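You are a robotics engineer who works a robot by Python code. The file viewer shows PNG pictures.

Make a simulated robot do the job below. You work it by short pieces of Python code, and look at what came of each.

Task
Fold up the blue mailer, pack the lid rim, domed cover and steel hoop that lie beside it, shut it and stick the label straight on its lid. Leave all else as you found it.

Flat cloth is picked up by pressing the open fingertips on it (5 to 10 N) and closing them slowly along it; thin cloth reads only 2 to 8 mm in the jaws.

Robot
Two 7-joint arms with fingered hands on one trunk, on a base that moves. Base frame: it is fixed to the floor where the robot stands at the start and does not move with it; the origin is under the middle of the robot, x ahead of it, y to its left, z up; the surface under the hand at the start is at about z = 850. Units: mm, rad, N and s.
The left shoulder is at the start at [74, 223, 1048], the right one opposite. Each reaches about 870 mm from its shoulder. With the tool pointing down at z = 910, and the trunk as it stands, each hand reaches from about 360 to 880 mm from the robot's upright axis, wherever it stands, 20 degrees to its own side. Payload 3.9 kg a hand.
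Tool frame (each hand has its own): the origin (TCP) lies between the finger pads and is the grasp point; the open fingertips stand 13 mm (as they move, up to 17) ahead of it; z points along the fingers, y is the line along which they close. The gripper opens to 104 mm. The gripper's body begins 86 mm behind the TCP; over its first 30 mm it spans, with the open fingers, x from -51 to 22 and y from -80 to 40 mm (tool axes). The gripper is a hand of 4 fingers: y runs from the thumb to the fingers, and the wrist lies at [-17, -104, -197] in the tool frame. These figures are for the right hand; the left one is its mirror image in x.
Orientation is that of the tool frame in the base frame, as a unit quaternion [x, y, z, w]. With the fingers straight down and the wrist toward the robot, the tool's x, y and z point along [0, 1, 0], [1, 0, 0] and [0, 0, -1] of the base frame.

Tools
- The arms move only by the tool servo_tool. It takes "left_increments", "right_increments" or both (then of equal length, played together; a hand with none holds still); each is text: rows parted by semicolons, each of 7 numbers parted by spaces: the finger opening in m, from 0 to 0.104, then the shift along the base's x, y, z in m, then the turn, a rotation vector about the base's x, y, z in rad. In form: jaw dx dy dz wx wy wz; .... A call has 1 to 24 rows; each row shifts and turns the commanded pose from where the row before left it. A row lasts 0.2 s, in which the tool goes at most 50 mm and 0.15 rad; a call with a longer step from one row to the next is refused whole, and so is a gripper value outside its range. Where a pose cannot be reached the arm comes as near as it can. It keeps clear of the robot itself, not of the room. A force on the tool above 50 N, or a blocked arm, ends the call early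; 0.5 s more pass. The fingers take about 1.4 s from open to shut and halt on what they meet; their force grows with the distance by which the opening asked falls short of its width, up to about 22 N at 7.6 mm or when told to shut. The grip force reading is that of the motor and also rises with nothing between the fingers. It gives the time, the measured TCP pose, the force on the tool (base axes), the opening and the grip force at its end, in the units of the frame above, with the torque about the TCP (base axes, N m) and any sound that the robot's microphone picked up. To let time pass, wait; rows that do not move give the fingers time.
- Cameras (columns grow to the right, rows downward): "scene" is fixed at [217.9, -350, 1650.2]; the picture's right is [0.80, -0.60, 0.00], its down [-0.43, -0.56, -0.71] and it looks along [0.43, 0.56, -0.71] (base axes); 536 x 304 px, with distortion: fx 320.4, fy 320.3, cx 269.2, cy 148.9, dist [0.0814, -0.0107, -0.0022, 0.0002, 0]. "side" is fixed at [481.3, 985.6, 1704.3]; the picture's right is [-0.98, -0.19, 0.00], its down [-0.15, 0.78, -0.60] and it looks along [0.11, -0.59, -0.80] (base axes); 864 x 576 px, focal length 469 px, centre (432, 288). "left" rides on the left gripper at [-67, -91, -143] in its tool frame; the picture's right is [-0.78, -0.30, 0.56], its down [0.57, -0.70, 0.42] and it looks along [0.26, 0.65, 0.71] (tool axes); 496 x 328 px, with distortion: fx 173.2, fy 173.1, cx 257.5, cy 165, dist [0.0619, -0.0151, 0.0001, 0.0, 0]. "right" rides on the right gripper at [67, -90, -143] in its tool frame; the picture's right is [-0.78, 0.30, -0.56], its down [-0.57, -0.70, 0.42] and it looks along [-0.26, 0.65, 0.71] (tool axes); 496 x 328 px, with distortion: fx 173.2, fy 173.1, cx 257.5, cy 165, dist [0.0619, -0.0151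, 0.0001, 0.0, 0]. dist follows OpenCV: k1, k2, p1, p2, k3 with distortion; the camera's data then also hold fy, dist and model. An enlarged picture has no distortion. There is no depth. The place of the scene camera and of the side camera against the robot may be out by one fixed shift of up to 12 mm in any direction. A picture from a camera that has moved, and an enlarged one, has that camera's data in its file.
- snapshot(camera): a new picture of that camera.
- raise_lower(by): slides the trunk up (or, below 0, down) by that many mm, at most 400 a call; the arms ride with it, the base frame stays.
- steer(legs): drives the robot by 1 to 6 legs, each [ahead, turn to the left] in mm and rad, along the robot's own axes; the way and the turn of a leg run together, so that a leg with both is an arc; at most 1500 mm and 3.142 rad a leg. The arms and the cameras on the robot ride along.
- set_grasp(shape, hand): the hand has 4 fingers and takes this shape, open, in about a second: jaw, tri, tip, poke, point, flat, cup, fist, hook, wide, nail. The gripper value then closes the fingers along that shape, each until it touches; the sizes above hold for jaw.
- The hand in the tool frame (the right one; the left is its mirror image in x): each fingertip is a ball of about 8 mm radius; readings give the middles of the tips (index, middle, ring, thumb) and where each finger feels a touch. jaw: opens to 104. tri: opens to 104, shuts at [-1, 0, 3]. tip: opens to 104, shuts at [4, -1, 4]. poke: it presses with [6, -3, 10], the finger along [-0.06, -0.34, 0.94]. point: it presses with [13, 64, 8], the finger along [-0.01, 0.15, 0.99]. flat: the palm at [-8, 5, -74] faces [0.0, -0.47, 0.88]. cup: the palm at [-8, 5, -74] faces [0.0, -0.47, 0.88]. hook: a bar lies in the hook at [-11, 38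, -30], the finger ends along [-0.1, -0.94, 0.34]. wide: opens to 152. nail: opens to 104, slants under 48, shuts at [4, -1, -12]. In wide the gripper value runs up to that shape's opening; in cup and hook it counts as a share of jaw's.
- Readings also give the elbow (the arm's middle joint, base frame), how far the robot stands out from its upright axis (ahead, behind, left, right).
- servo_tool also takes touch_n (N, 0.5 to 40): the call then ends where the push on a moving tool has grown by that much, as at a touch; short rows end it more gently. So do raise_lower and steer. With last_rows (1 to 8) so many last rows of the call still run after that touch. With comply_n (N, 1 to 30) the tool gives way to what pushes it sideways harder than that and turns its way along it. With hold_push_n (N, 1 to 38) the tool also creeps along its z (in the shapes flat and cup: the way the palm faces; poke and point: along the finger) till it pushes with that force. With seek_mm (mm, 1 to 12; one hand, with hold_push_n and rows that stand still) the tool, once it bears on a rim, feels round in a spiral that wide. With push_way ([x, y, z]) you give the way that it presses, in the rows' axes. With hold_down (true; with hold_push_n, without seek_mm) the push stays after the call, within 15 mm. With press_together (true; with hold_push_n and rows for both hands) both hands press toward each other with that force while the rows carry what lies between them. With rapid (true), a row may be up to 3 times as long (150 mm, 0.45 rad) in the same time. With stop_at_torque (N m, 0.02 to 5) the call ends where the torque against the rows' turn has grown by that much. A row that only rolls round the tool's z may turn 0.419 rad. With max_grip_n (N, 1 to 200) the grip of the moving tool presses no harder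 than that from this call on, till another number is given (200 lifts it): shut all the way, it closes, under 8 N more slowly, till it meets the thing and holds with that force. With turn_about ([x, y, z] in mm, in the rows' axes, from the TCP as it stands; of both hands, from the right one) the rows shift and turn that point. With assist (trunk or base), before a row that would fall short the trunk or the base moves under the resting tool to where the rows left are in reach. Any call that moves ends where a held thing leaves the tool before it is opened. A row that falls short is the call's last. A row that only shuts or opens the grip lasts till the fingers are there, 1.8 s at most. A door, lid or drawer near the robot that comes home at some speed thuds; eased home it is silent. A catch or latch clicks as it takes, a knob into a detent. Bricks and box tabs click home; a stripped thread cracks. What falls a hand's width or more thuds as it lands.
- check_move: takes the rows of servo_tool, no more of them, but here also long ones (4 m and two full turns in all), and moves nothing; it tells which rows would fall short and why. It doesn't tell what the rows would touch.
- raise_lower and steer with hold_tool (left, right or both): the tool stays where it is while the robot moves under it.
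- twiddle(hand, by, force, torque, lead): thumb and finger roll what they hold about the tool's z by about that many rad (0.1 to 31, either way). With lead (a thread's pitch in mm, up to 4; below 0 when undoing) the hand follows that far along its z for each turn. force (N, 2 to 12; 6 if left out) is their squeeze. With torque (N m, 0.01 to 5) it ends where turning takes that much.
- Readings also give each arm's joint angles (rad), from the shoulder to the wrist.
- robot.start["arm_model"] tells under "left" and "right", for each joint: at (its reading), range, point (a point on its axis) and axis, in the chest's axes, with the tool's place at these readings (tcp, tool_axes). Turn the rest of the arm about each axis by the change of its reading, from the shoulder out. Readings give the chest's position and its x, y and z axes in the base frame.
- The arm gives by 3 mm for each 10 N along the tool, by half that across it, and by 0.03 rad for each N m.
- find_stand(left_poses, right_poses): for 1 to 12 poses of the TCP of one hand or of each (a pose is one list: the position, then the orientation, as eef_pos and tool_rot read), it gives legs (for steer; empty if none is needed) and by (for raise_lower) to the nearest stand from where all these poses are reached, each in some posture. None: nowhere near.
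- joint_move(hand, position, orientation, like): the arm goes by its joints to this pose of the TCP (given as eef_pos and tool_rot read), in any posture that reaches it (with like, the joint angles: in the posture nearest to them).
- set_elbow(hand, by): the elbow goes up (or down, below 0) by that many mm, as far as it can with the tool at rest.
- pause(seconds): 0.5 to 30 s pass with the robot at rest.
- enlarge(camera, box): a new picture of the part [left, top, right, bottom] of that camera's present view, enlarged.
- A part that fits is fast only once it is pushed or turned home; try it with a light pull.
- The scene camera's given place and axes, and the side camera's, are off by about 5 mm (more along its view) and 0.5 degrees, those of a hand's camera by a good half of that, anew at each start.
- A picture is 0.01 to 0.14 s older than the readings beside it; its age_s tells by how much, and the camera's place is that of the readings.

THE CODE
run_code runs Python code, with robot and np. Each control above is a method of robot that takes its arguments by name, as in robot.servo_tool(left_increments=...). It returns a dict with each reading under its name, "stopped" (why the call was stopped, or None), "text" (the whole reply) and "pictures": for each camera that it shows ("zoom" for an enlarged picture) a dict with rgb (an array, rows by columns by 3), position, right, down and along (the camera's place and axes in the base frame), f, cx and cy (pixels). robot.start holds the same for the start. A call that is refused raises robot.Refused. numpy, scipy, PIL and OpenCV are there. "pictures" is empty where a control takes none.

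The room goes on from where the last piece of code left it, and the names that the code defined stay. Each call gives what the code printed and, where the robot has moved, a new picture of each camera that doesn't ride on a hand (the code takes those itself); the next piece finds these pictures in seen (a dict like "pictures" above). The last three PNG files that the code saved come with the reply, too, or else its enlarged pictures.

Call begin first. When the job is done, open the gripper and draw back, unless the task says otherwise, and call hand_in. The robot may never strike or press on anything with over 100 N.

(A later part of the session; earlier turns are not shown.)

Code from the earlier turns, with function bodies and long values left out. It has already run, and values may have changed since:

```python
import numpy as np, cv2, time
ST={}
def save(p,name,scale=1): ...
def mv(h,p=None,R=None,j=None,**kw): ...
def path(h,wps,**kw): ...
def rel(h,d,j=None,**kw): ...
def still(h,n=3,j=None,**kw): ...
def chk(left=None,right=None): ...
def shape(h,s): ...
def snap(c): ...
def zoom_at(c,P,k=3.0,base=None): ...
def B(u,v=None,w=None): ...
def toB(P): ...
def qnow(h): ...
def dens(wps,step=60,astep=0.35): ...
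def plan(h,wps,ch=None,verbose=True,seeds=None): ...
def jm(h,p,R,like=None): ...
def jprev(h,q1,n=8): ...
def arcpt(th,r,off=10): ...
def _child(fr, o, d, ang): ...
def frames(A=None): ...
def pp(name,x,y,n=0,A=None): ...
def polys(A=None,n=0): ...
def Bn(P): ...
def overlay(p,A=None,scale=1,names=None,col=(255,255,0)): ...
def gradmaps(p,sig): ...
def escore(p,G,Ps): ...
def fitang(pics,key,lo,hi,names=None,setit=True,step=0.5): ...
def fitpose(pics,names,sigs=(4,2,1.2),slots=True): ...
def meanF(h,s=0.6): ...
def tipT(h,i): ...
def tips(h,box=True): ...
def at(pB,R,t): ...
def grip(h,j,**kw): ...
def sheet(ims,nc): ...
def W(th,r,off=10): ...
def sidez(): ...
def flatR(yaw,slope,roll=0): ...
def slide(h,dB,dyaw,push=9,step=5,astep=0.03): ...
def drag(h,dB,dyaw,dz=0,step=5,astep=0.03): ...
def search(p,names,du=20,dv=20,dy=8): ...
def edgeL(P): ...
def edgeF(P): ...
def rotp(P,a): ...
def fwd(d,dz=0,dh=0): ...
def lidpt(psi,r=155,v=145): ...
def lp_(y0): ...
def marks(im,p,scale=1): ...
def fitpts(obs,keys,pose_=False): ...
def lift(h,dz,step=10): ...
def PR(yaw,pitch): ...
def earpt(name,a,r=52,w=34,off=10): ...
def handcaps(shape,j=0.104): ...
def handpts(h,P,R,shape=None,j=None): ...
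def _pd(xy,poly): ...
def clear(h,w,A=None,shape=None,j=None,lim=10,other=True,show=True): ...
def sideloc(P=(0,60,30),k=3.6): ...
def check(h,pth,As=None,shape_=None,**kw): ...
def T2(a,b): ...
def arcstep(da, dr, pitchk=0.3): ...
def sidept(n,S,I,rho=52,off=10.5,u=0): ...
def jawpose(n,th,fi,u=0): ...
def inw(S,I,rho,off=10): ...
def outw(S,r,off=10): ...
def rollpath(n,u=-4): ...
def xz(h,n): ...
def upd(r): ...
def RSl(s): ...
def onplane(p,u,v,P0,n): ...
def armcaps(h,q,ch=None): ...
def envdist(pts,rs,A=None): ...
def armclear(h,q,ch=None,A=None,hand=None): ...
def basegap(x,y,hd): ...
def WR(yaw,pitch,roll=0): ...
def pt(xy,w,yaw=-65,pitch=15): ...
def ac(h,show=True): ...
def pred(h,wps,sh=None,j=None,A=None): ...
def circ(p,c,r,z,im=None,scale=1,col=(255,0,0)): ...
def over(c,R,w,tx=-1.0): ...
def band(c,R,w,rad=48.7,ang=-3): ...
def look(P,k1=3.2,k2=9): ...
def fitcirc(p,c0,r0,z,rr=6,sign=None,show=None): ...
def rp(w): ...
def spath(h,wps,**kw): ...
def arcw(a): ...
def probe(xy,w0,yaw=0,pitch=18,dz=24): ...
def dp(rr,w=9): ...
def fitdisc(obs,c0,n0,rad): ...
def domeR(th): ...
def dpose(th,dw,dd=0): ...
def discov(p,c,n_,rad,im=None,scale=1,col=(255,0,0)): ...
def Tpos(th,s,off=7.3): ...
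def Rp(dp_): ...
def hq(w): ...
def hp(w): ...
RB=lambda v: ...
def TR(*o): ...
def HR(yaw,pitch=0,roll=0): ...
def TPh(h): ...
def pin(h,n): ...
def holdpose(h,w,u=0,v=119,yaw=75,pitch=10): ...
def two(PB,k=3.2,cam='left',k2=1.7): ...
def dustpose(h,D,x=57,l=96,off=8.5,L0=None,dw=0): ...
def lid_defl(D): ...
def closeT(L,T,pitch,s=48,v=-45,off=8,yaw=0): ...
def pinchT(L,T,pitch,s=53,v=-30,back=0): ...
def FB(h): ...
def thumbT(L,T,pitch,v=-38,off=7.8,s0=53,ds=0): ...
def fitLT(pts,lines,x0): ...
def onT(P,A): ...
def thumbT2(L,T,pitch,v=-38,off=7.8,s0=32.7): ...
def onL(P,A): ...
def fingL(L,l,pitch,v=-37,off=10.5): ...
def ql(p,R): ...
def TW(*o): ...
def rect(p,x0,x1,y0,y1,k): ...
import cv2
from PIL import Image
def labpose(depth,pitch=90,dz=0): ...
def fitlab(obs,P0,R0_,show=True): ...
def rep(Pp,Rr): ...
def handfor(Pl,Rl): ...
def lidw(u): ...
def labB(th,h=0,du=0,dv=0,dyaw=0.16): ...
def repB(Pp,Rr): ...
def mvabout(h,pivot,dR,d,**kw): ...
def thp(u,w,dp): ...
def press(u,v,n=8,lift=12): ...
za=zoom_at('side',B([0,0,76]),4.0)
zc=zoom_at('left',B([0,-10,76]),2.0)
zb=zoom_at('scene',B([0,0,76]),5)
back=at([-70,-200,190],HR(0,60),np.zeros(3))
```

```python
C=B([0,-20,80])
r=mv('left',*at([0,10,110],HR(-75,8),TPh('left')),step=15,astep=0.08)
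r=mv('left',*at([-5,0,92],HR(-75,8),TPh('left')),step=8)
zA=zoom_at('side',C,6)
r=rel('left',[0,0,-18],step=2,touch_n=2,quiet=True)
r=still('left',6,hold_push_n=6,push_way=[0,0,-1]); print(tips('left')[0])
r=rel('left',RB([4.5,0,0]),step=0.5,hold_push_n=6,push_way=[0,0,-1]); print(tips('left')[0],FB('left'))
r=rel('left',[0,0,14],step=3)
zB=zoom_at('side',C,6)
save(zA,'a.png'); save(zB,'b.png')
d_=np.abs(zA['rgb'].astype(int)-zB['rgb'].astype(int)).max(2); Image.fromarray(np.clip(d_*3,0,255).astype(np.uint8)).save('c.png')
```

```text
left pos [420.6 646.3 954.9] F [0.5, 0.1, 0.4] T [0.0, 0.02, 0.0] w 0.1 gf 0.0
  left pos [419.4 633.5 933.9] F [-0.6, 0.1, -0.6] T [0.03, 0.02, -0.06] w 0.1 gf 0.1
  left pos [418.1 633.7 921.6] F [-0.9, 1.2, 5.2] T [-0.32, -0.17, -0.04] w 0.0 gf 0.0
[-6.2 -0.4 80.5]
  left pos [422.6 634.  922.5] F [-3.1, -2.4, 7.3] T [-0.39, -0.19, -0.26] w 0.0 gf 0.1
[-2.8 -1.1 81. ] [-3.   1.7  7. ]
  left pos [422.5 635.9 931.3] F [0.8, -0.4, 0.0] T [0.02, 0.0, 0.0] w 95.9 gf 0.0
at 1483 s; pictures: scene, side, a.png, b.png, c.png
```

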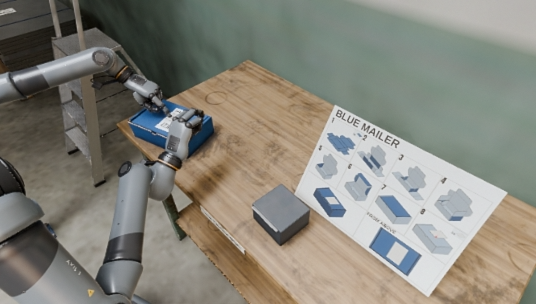

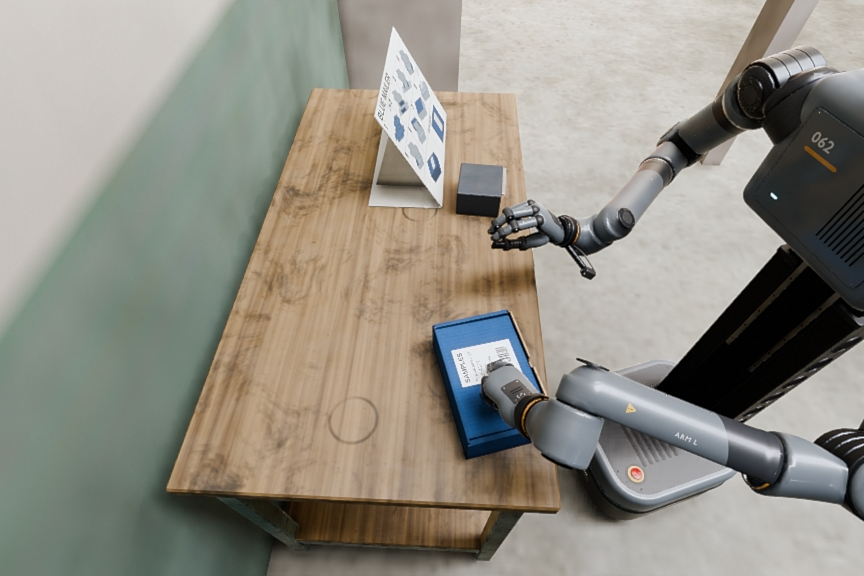

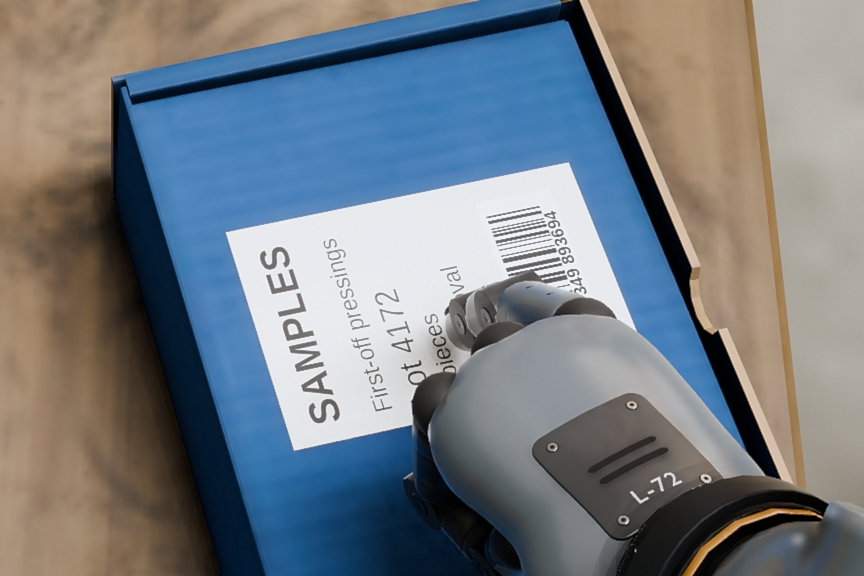

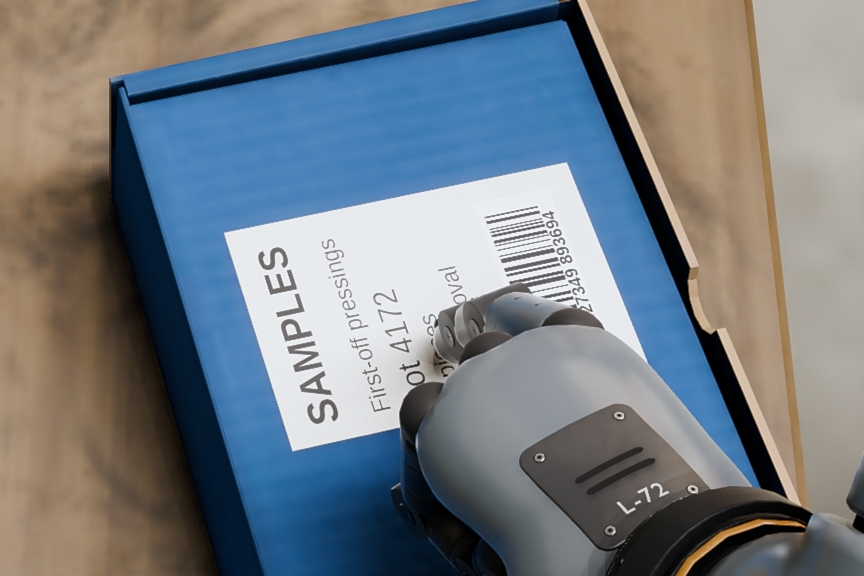

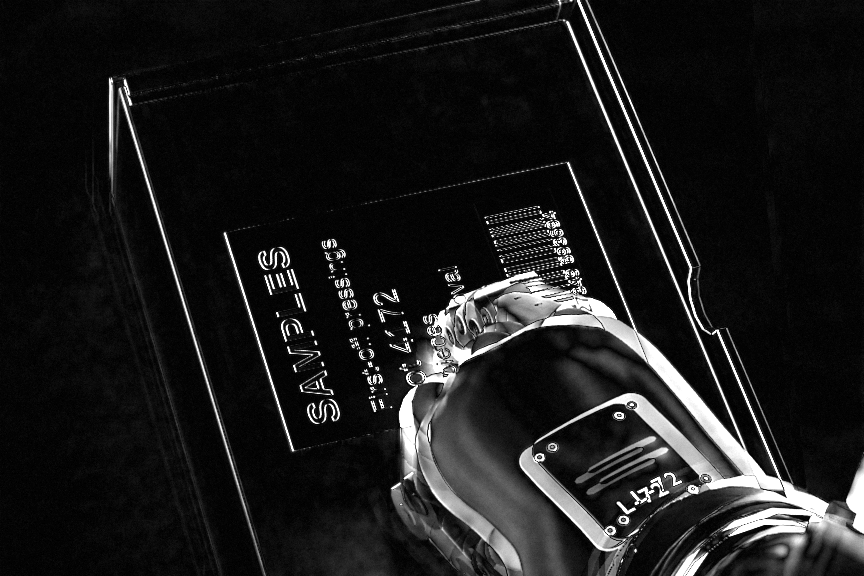

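```python
zA=zoom_at('side',B([-60,0,70]),4)
r=mv('left',*at([10,30,92],HR(-75,8),TPh('left')),step=8)
r=pin('left',12)
ws=[at([-125,-120,130],HR(0,68),np.zeros(3)),at([-120,-35,75],HR(0,66),np.zeros(3)),at([-106,-35,66],HR(0,66),np.zeros(3))]
pred('right',ws,sh='tri',j=0.0); print(chk(right=ws+[at([-88,-35,66],HR(0,66),np.zeros(3))]))
for w in ws: clear('right',w,shape='tri',j=0.0,lim=25)
```

```text
left pos [420.4 668.7 935.4] F [-0.2, -0.1, 0.8] T [0.01, 0.03, 0.0] w 0.2 gf 0.0
touch True [10.  29.2 81.3]
  left pos [420.1 666.  919.5] F [-1.5, 2.0, 10.8] T [-0.65, -0.34, -0.06] w 0.2 gf 0.1
[ 9.5 27.4 79.1] [[-12.9, 62.7, 4.1], None, None, None]
  0 [-0.32, 0.49, -0.63, 2.19, 1.45, 0.75, -1.38] {'card': 420, 'strut': 509, 'disp': 267, 'wall': 808, 'table': 130, 'box': 173, 'h_card': 392, 'h_strut': 484, 'h_wall': 675}
  0 [-0.18, 0.3, -0.81, 1.92, 1.36, 0.87, -1.38] {'card': 479, 'strut': 573, 'disp': 326, 'wall': 827, 'table': 117, 'box': 163, 'h_card': 455, 'h_strut': 551, 'h_wall': 695}
  0 [-0.14, 0.29, -0.8, 1.86, 1.37, 0.88, -1.36] {'card': 471, 'strut': 566, 'disp': 316, 'wall': 814, 'table': 101, 'box': 149, 'h_card': 450, 'h_strut': 546, 'h_wall': 681}
every row is in reach
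right fingertips at the last pose, as now bent (base frame): [[396.0, 522.0, 928.0], [403.0, 504.0, 928.0], [355.0, 462.0, 932.0], [387.0, 509.0, 901.0]]
     clear
     F/middle_tip:21 F/index_tip:21
     F/middle_tip:7 F/index_tip:7 F/middle:12 L/middle_tip:15 L/index_tip:15 T/middle_tip:15 T/index_tip:15 F/thumb_tip:16 F/index:17 L/middle:22 T/middle:22 T/thumb_tip:23
at 1487 s; pictures: scene, side, 2167_zoom.png
```

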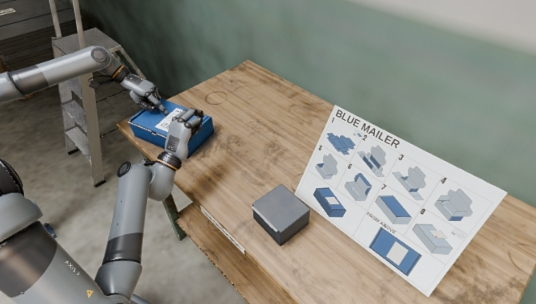

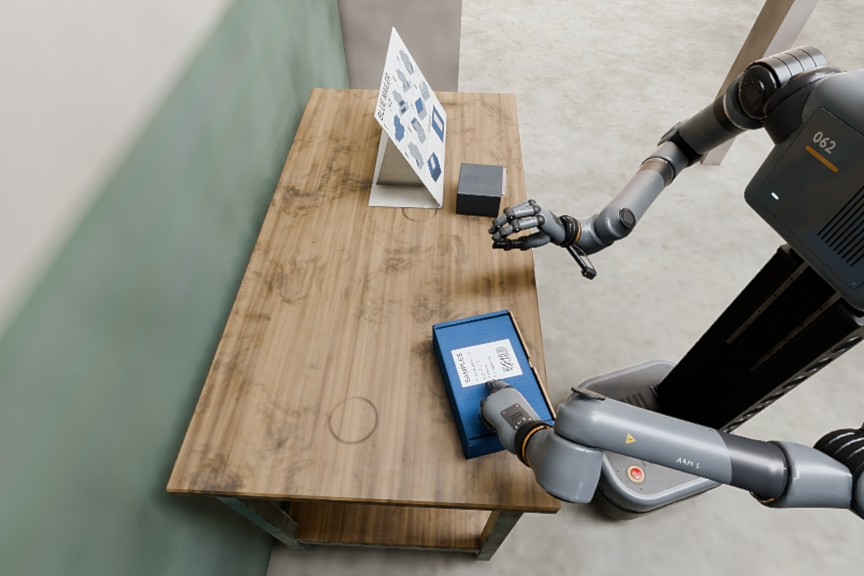

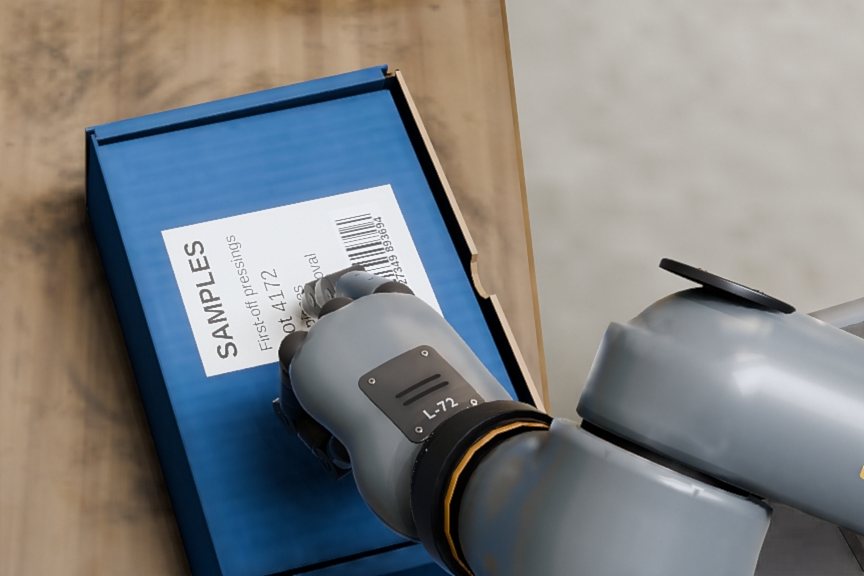

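```python
ws=[at([-125,-120,130],HR(0,68),np.zeros(3)),at([-120,-30,75],HR(0,66),np.zeros(3)),at([-104,-30,63],HR(0,66),np.zeros(3))]
r=path('right',[(w[0],w[1],0.0) for w in ws],step=12,astep=0.06)
C=B([-70,-60,70])
z0=zoom_at('side',C,6)
r=rel('right',RB([16,0,0]),step=1.0,touch_n=1.5,quiet=True); print(tips('right')[0],FB('right'))
for k in range(8):
    r=rel('right',RB([1.2,0,0]),step=0.6,quiet=True); f=FB('right'); print(tips('right')[0],f,r.get('heard'))
    if -f[0]>6: break
r=robot.pause(seconds=3); upd(r)
z1=zoom_at('side',C,6)
r=rel('right',RB([-18,0,0]),step=1.0,quiet=True)
r=robot.pause(seconds=1); upd(r)
z2=zoom_at('side',C,6)
save(z0,'a.png'); save(z1,'b.png'); save(z2,'c.png')
```

```text
right pos [374.6 507.9 913.7] F [0.8, 0.2, -0.7] T [0.0, 0.02, -0.02] w 0.0 gf 22.3
[-94.4 -26.   66. ] [-0.2  0.1 -0.5]
[-94.3 -26.3  65.7] [-0.  -0.1  0.1] None
[-93.9 -26.2  65.6] [-2.4  0.2  0.3] None
[-90.3 -26.4  66.5] [-2.7  1.7 -0.1] None
[-89.5 -26.3  65.8] [-2.4  1.6  0.4] None
[-90.5 -25.   66.1] [-2.3  1.  -0.5] None
[-90.  -25.1  66.4] [-5.1  1.9  0.2] None
[-89.2 -25.2  65.8] [-6.5  2.1  1.3] None
at 1519 s; pictures: scene, side, a.png, b.png, c.png
```

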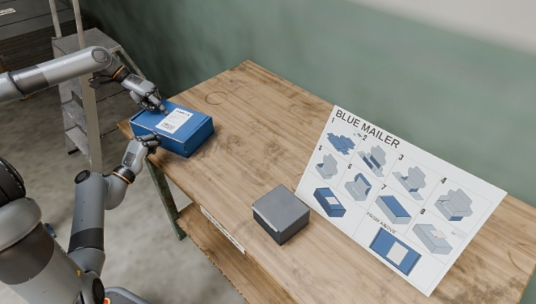

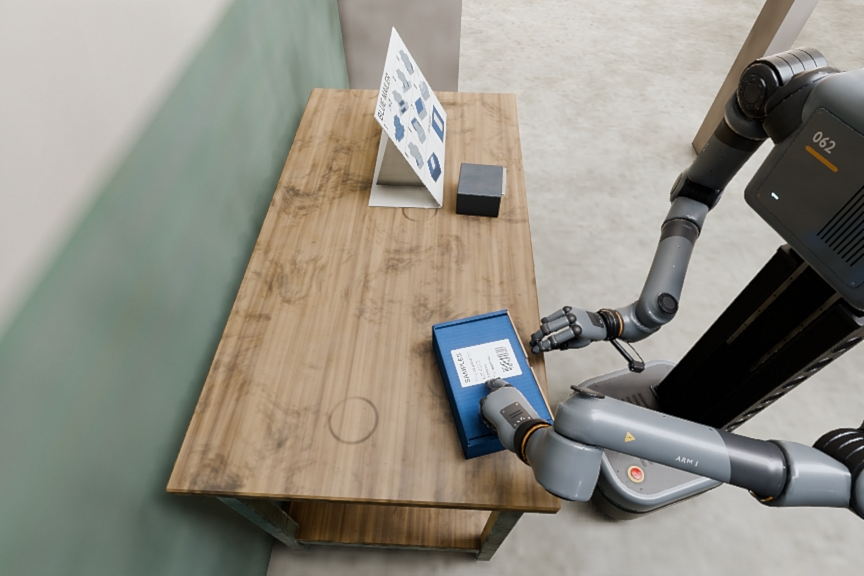

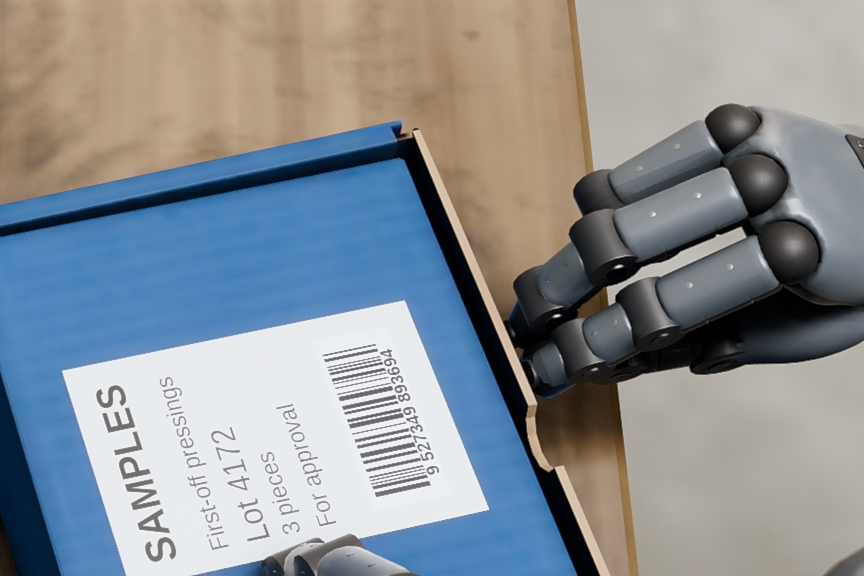

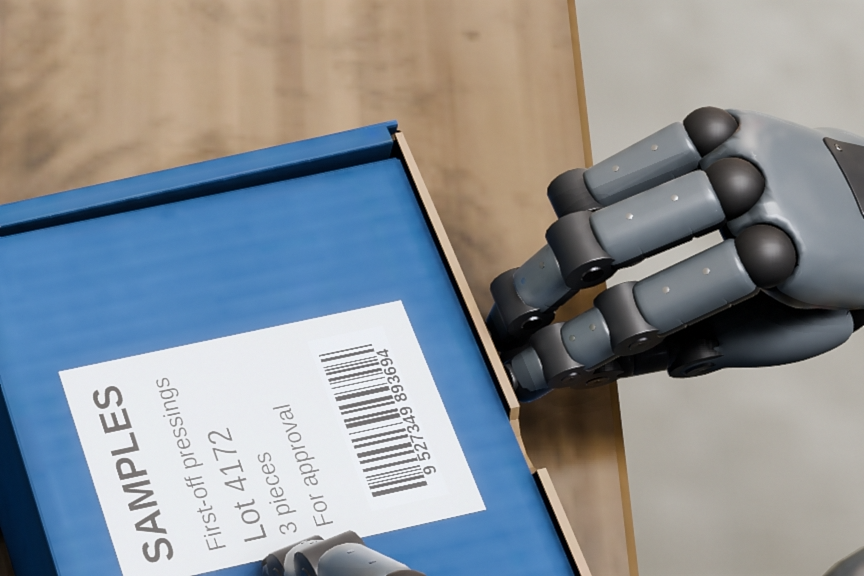

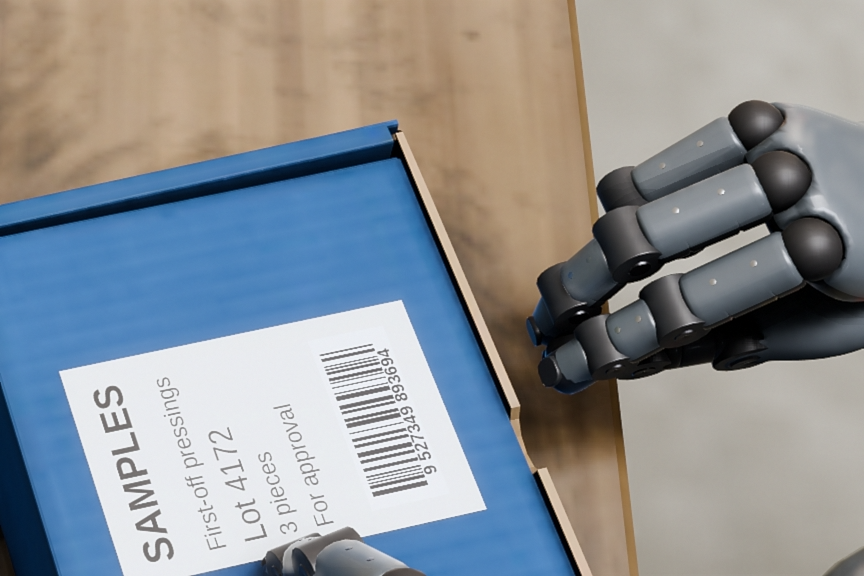

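```python
r=rel('left',[0,0,25],step=3)
r=mv('left',*at([20,200,200],HR(-55,12),TPh('left')),step=15,astep=0.06)
w=at([-104,10,52],HR(0,66),np.zeros(3)); w2=at([-62,10,52],HR(0,66),np.zeros(3))
pred('right',[w,w2],sh='tri',j=0); print(chk(right=[w,w2]))
for ww in (w,w2):
    print('cam',toB(ww[0]+ww[1].apply([67,-90,-143])).round(0),'gap to table edge',round(float(-(ww[0]+ww[1].apply([67,-90,-143])-[369.8,300,0])[:2]@np.array([0.9905,0.1375]))))
```

```text
left pos [419.8 666.1 938.1] F [0.9, 0.3, -0.2] T [0.0, 0.0, 0.0] w 96.1 gf 0.0
  left pos [ 340.7  813.4 1039.7] F [-0.1, -0.1, 0.4] T [0.03, -0.02, -0.04] w 96.1 gf 0.0
  0 [-0.08, 0.18, -0.86, 1.71, 1.31, 0.94, -1.35] {'card': 509, 'strut': 574, 'disp': 318, 'wall': 825, 'table': 105, 'box': 148, 'h_card': 490, 'h_strut': 587, 'h_wall': 692}
  0 [0.03, 0.15, -0.81, 1.62, 1.37, 0.91, -1.33] {'card': 485, 'strut': 552, 'disp': 293, 'wall': 785, 'table': 68, 'box': 106, 'h_card': 484, 'h_strut': 580, 'h_wall': 652}
every row is in reach
right fingertips at the last pose, as now bent (base frame): [[395.0, 572.0, 909.0], [398.0, 553.0, 906.0], [350.0, 510.0, 926.0], [392.0, 563.0, 904.0]]
cam [-271.   77.   28.] gap to table edge 161
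cam [-229.   77.   28.] gap to table edge 121
at 1526 s; pictures: scene, side
```

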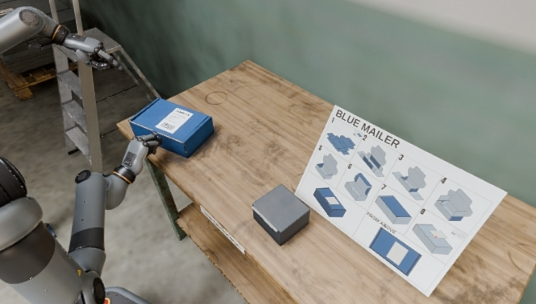

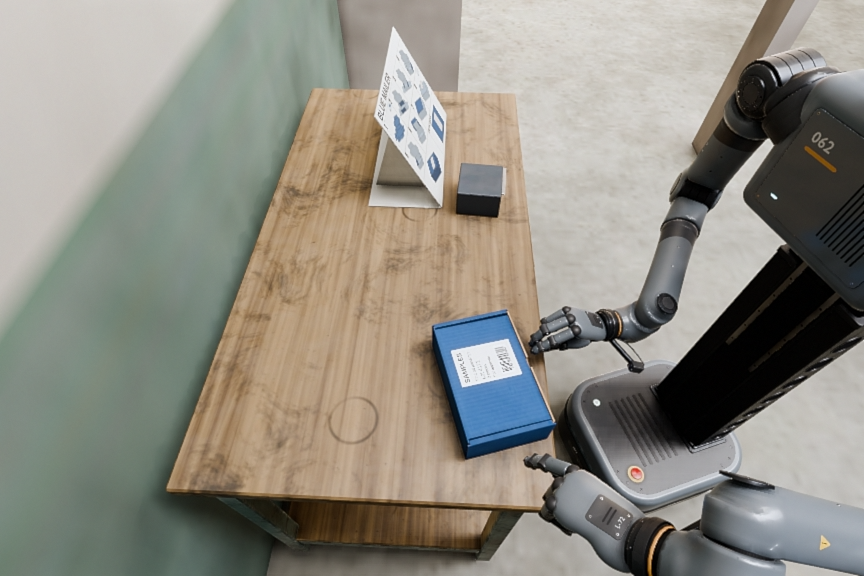

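```python
r=mv('right',*w,step=6)
r=mv('right',*w2,step=2.5,touch_n=8); print(FB('right'))
r=rel('right',RB([-45,0,10]),step=6)
r=mv('right',*at([-120,-150,170],HR(0,75),np.zeros(3)),step=14,astep=0.06)
r=grip('right',0.08); shape('left','jaw')
print(qnow('right').round(2),qnow('left').round(2))
r=robot.steer(legs=[[-120,0]]); upd(r); print(r.get('stopped'))
r=robot.pause(seconds=15); upd(r); print(r.get('heard'))
Cw=B([28,0,60])
za=zoom_at('side',Cw,3.8); save(za,'a.png')
zb=zoom_at('scene',Cw,5); save(zb,'b.png',2)
zc=zoom_at('left',Cw,2.8); save(zc,'c.png',2)
```

```text
right pos [353.1 544.8 905.2] F [-0.9, 0.3, -0.7] T [0.05, 0.0, 0.03] w 0.0 gf 21.7
  right pos [391.3 563.4 903.9] F [-1.2, 0.4, -0.7] T [0.01, 0.01, 0.04] w 0.0 gf 21.8
[-0.4  0.3  0.3]
  right pos [352.4 544.4 911.3] F [-0.5, -0.3, -0.2] T [0.02, -0.03, -0.02] w 0.0 gf 22.0
  right pos [ 406.1  392.7 1021.3] F [0.0, 0.3, 0.4] T [0.0, 0.02, 0.0] w 0.0 gf 22.5
[-0.2  0.7 -0.7  2.2  1.4  0.9 -1.3] [ 0.6  0.9 -0.3  1.6  1.5 -1.2 -0.6]
None
None
at 1564 s; pictures: scene, side, a.png, b.png, c.png
```

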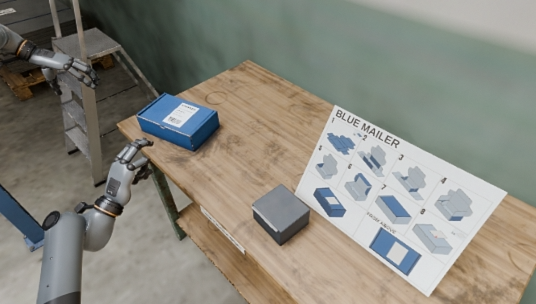

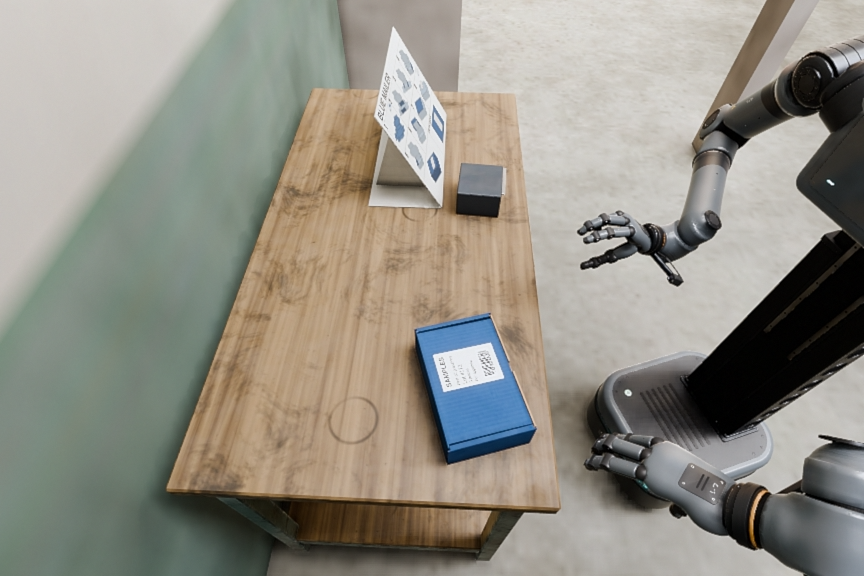

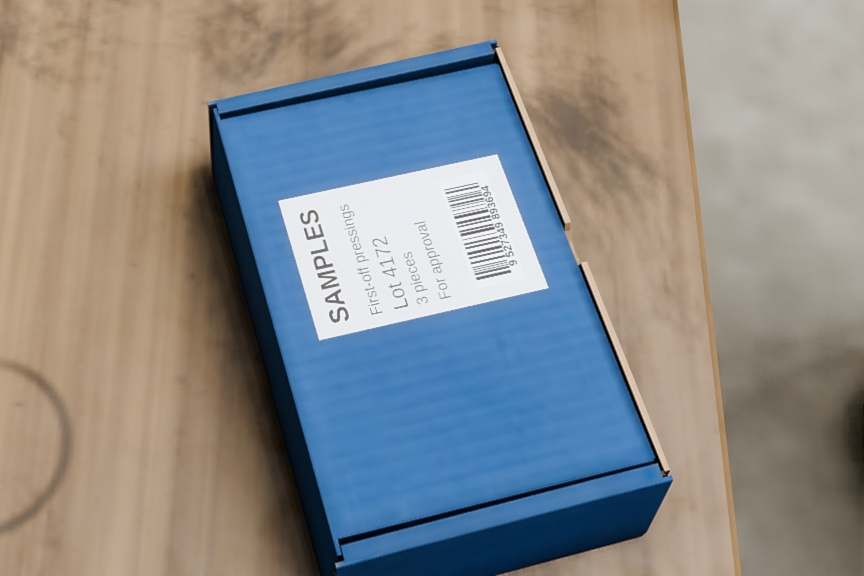

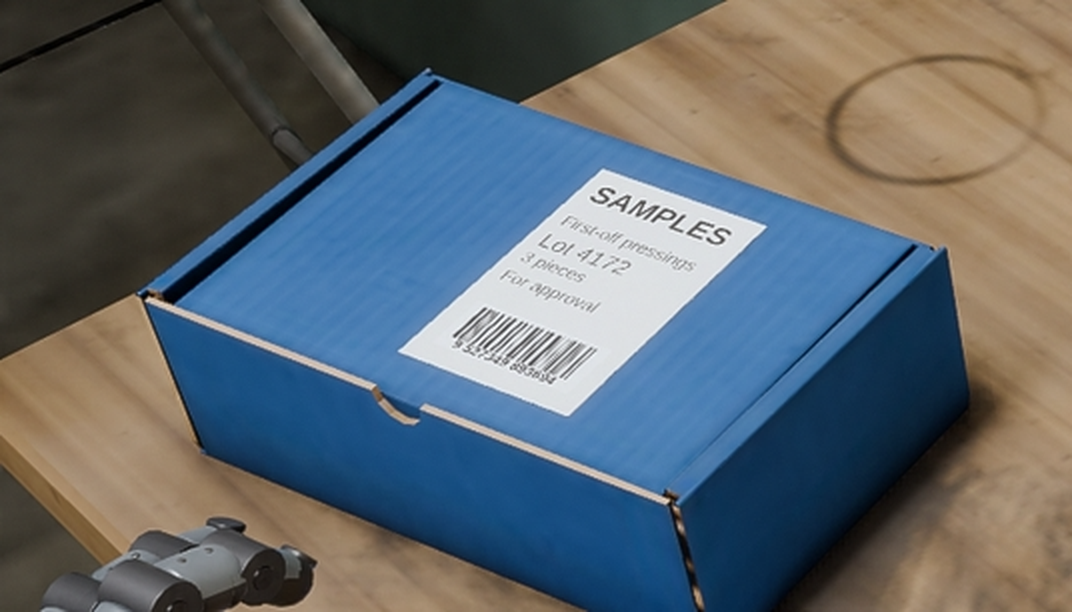

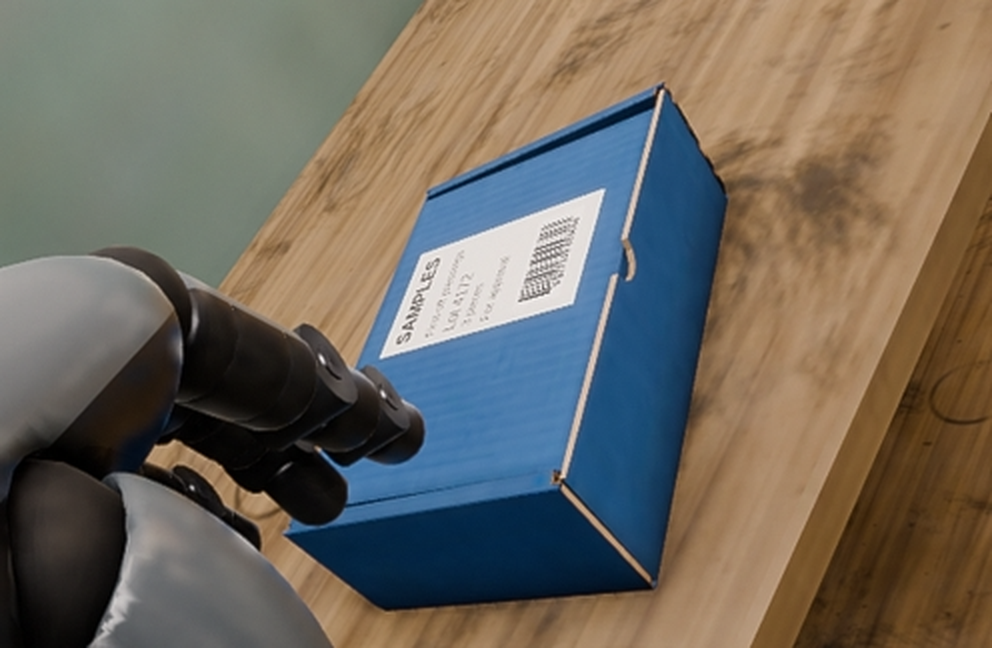

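```python
lidpx=np.float32([[219.5,119],[497,63],[657,461],[339,539]])  # BR,FR,FL,BL
lidmm=np.float32([[75.3,-110.4],[-75.3,-110.4],[-75.3,110.4],[75.3,110.4]])
Hm=cv2.getPerspectiveTransform(lidpx,lidmm)
lab=cv2.perspectiveTransform(np.float32([[[278,200.5],[497.5,154.5],[548,288],[319,340.5]]]),Hm)[0]
print(lab.round(1),'centre',lab.mean(0).round(1))
d_=(lab[0]+lab[3]-lab[1]-lab[2])/2; print('skew deg',round(float(np.degrees(np.arctan2(d_[1],d_[0]))),2))
s0=robot.start['pictures']['side']['rgb']; s1=snap('side')['rgb']
Image.fromarray(np.vstack([s0[:,130:620],s1[:,130:620]]).astype(np.uint8)).save('a.png')
c0=robot.start['pictures']['scene']['rgb']; c1=snap('scene')['rgb']
Image.fromarray(np.vstack([c0,c1]).astype(np.uint8)).resize((1072,1216)).save('b.png')
```

```text
[[ 58.2 -58. ]
 [-57.3 -57.9]
 [-56.6  17.9]
 [ 58.5  18.4]] centre [  0.7 -19.9]
skew deg 0.07
at 1567 s; pictures: a.png, b.png
```

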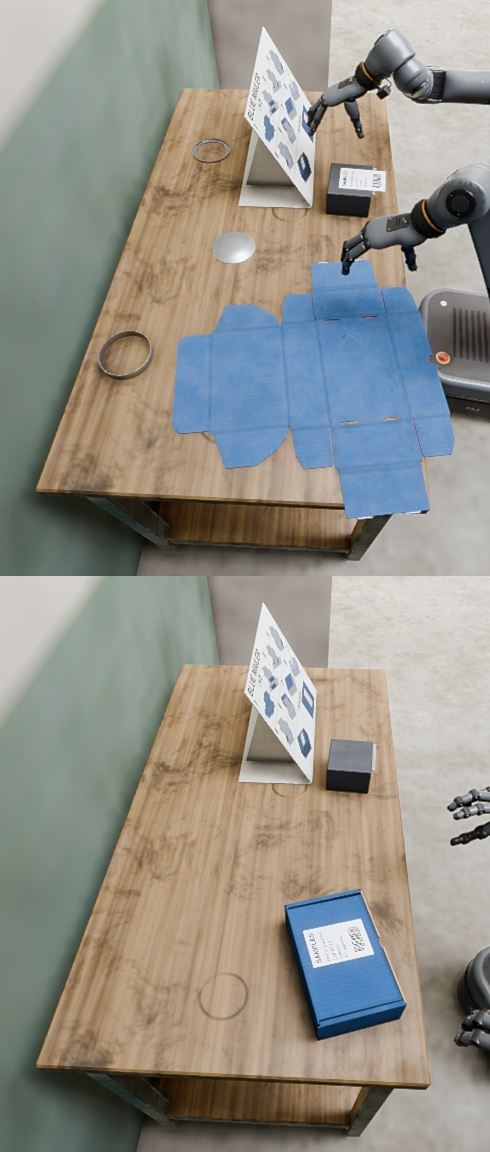

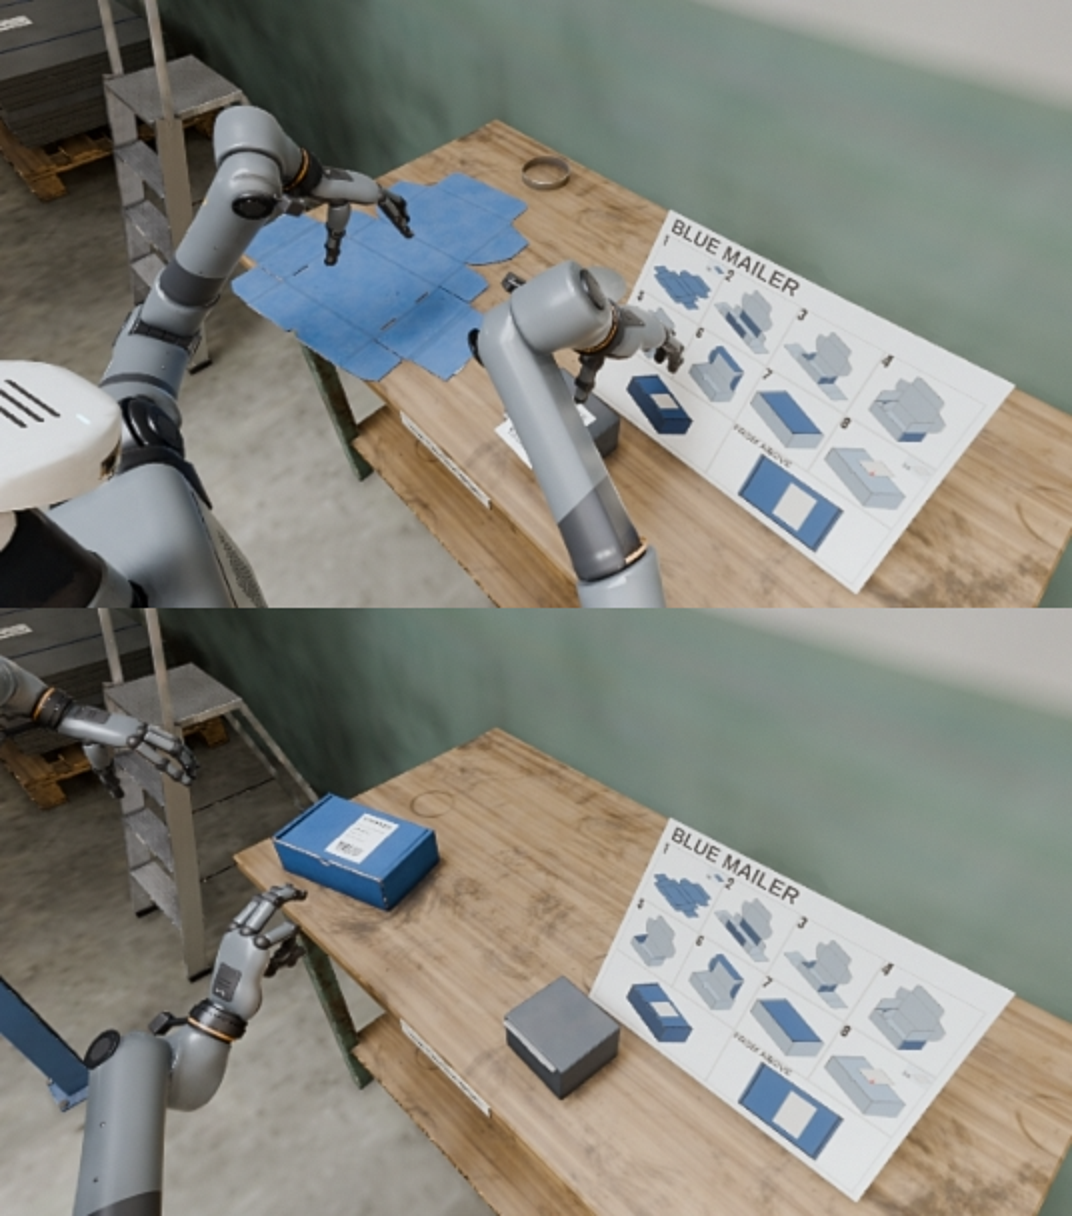

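Request:
hand_in()

```text
Handed in.
```

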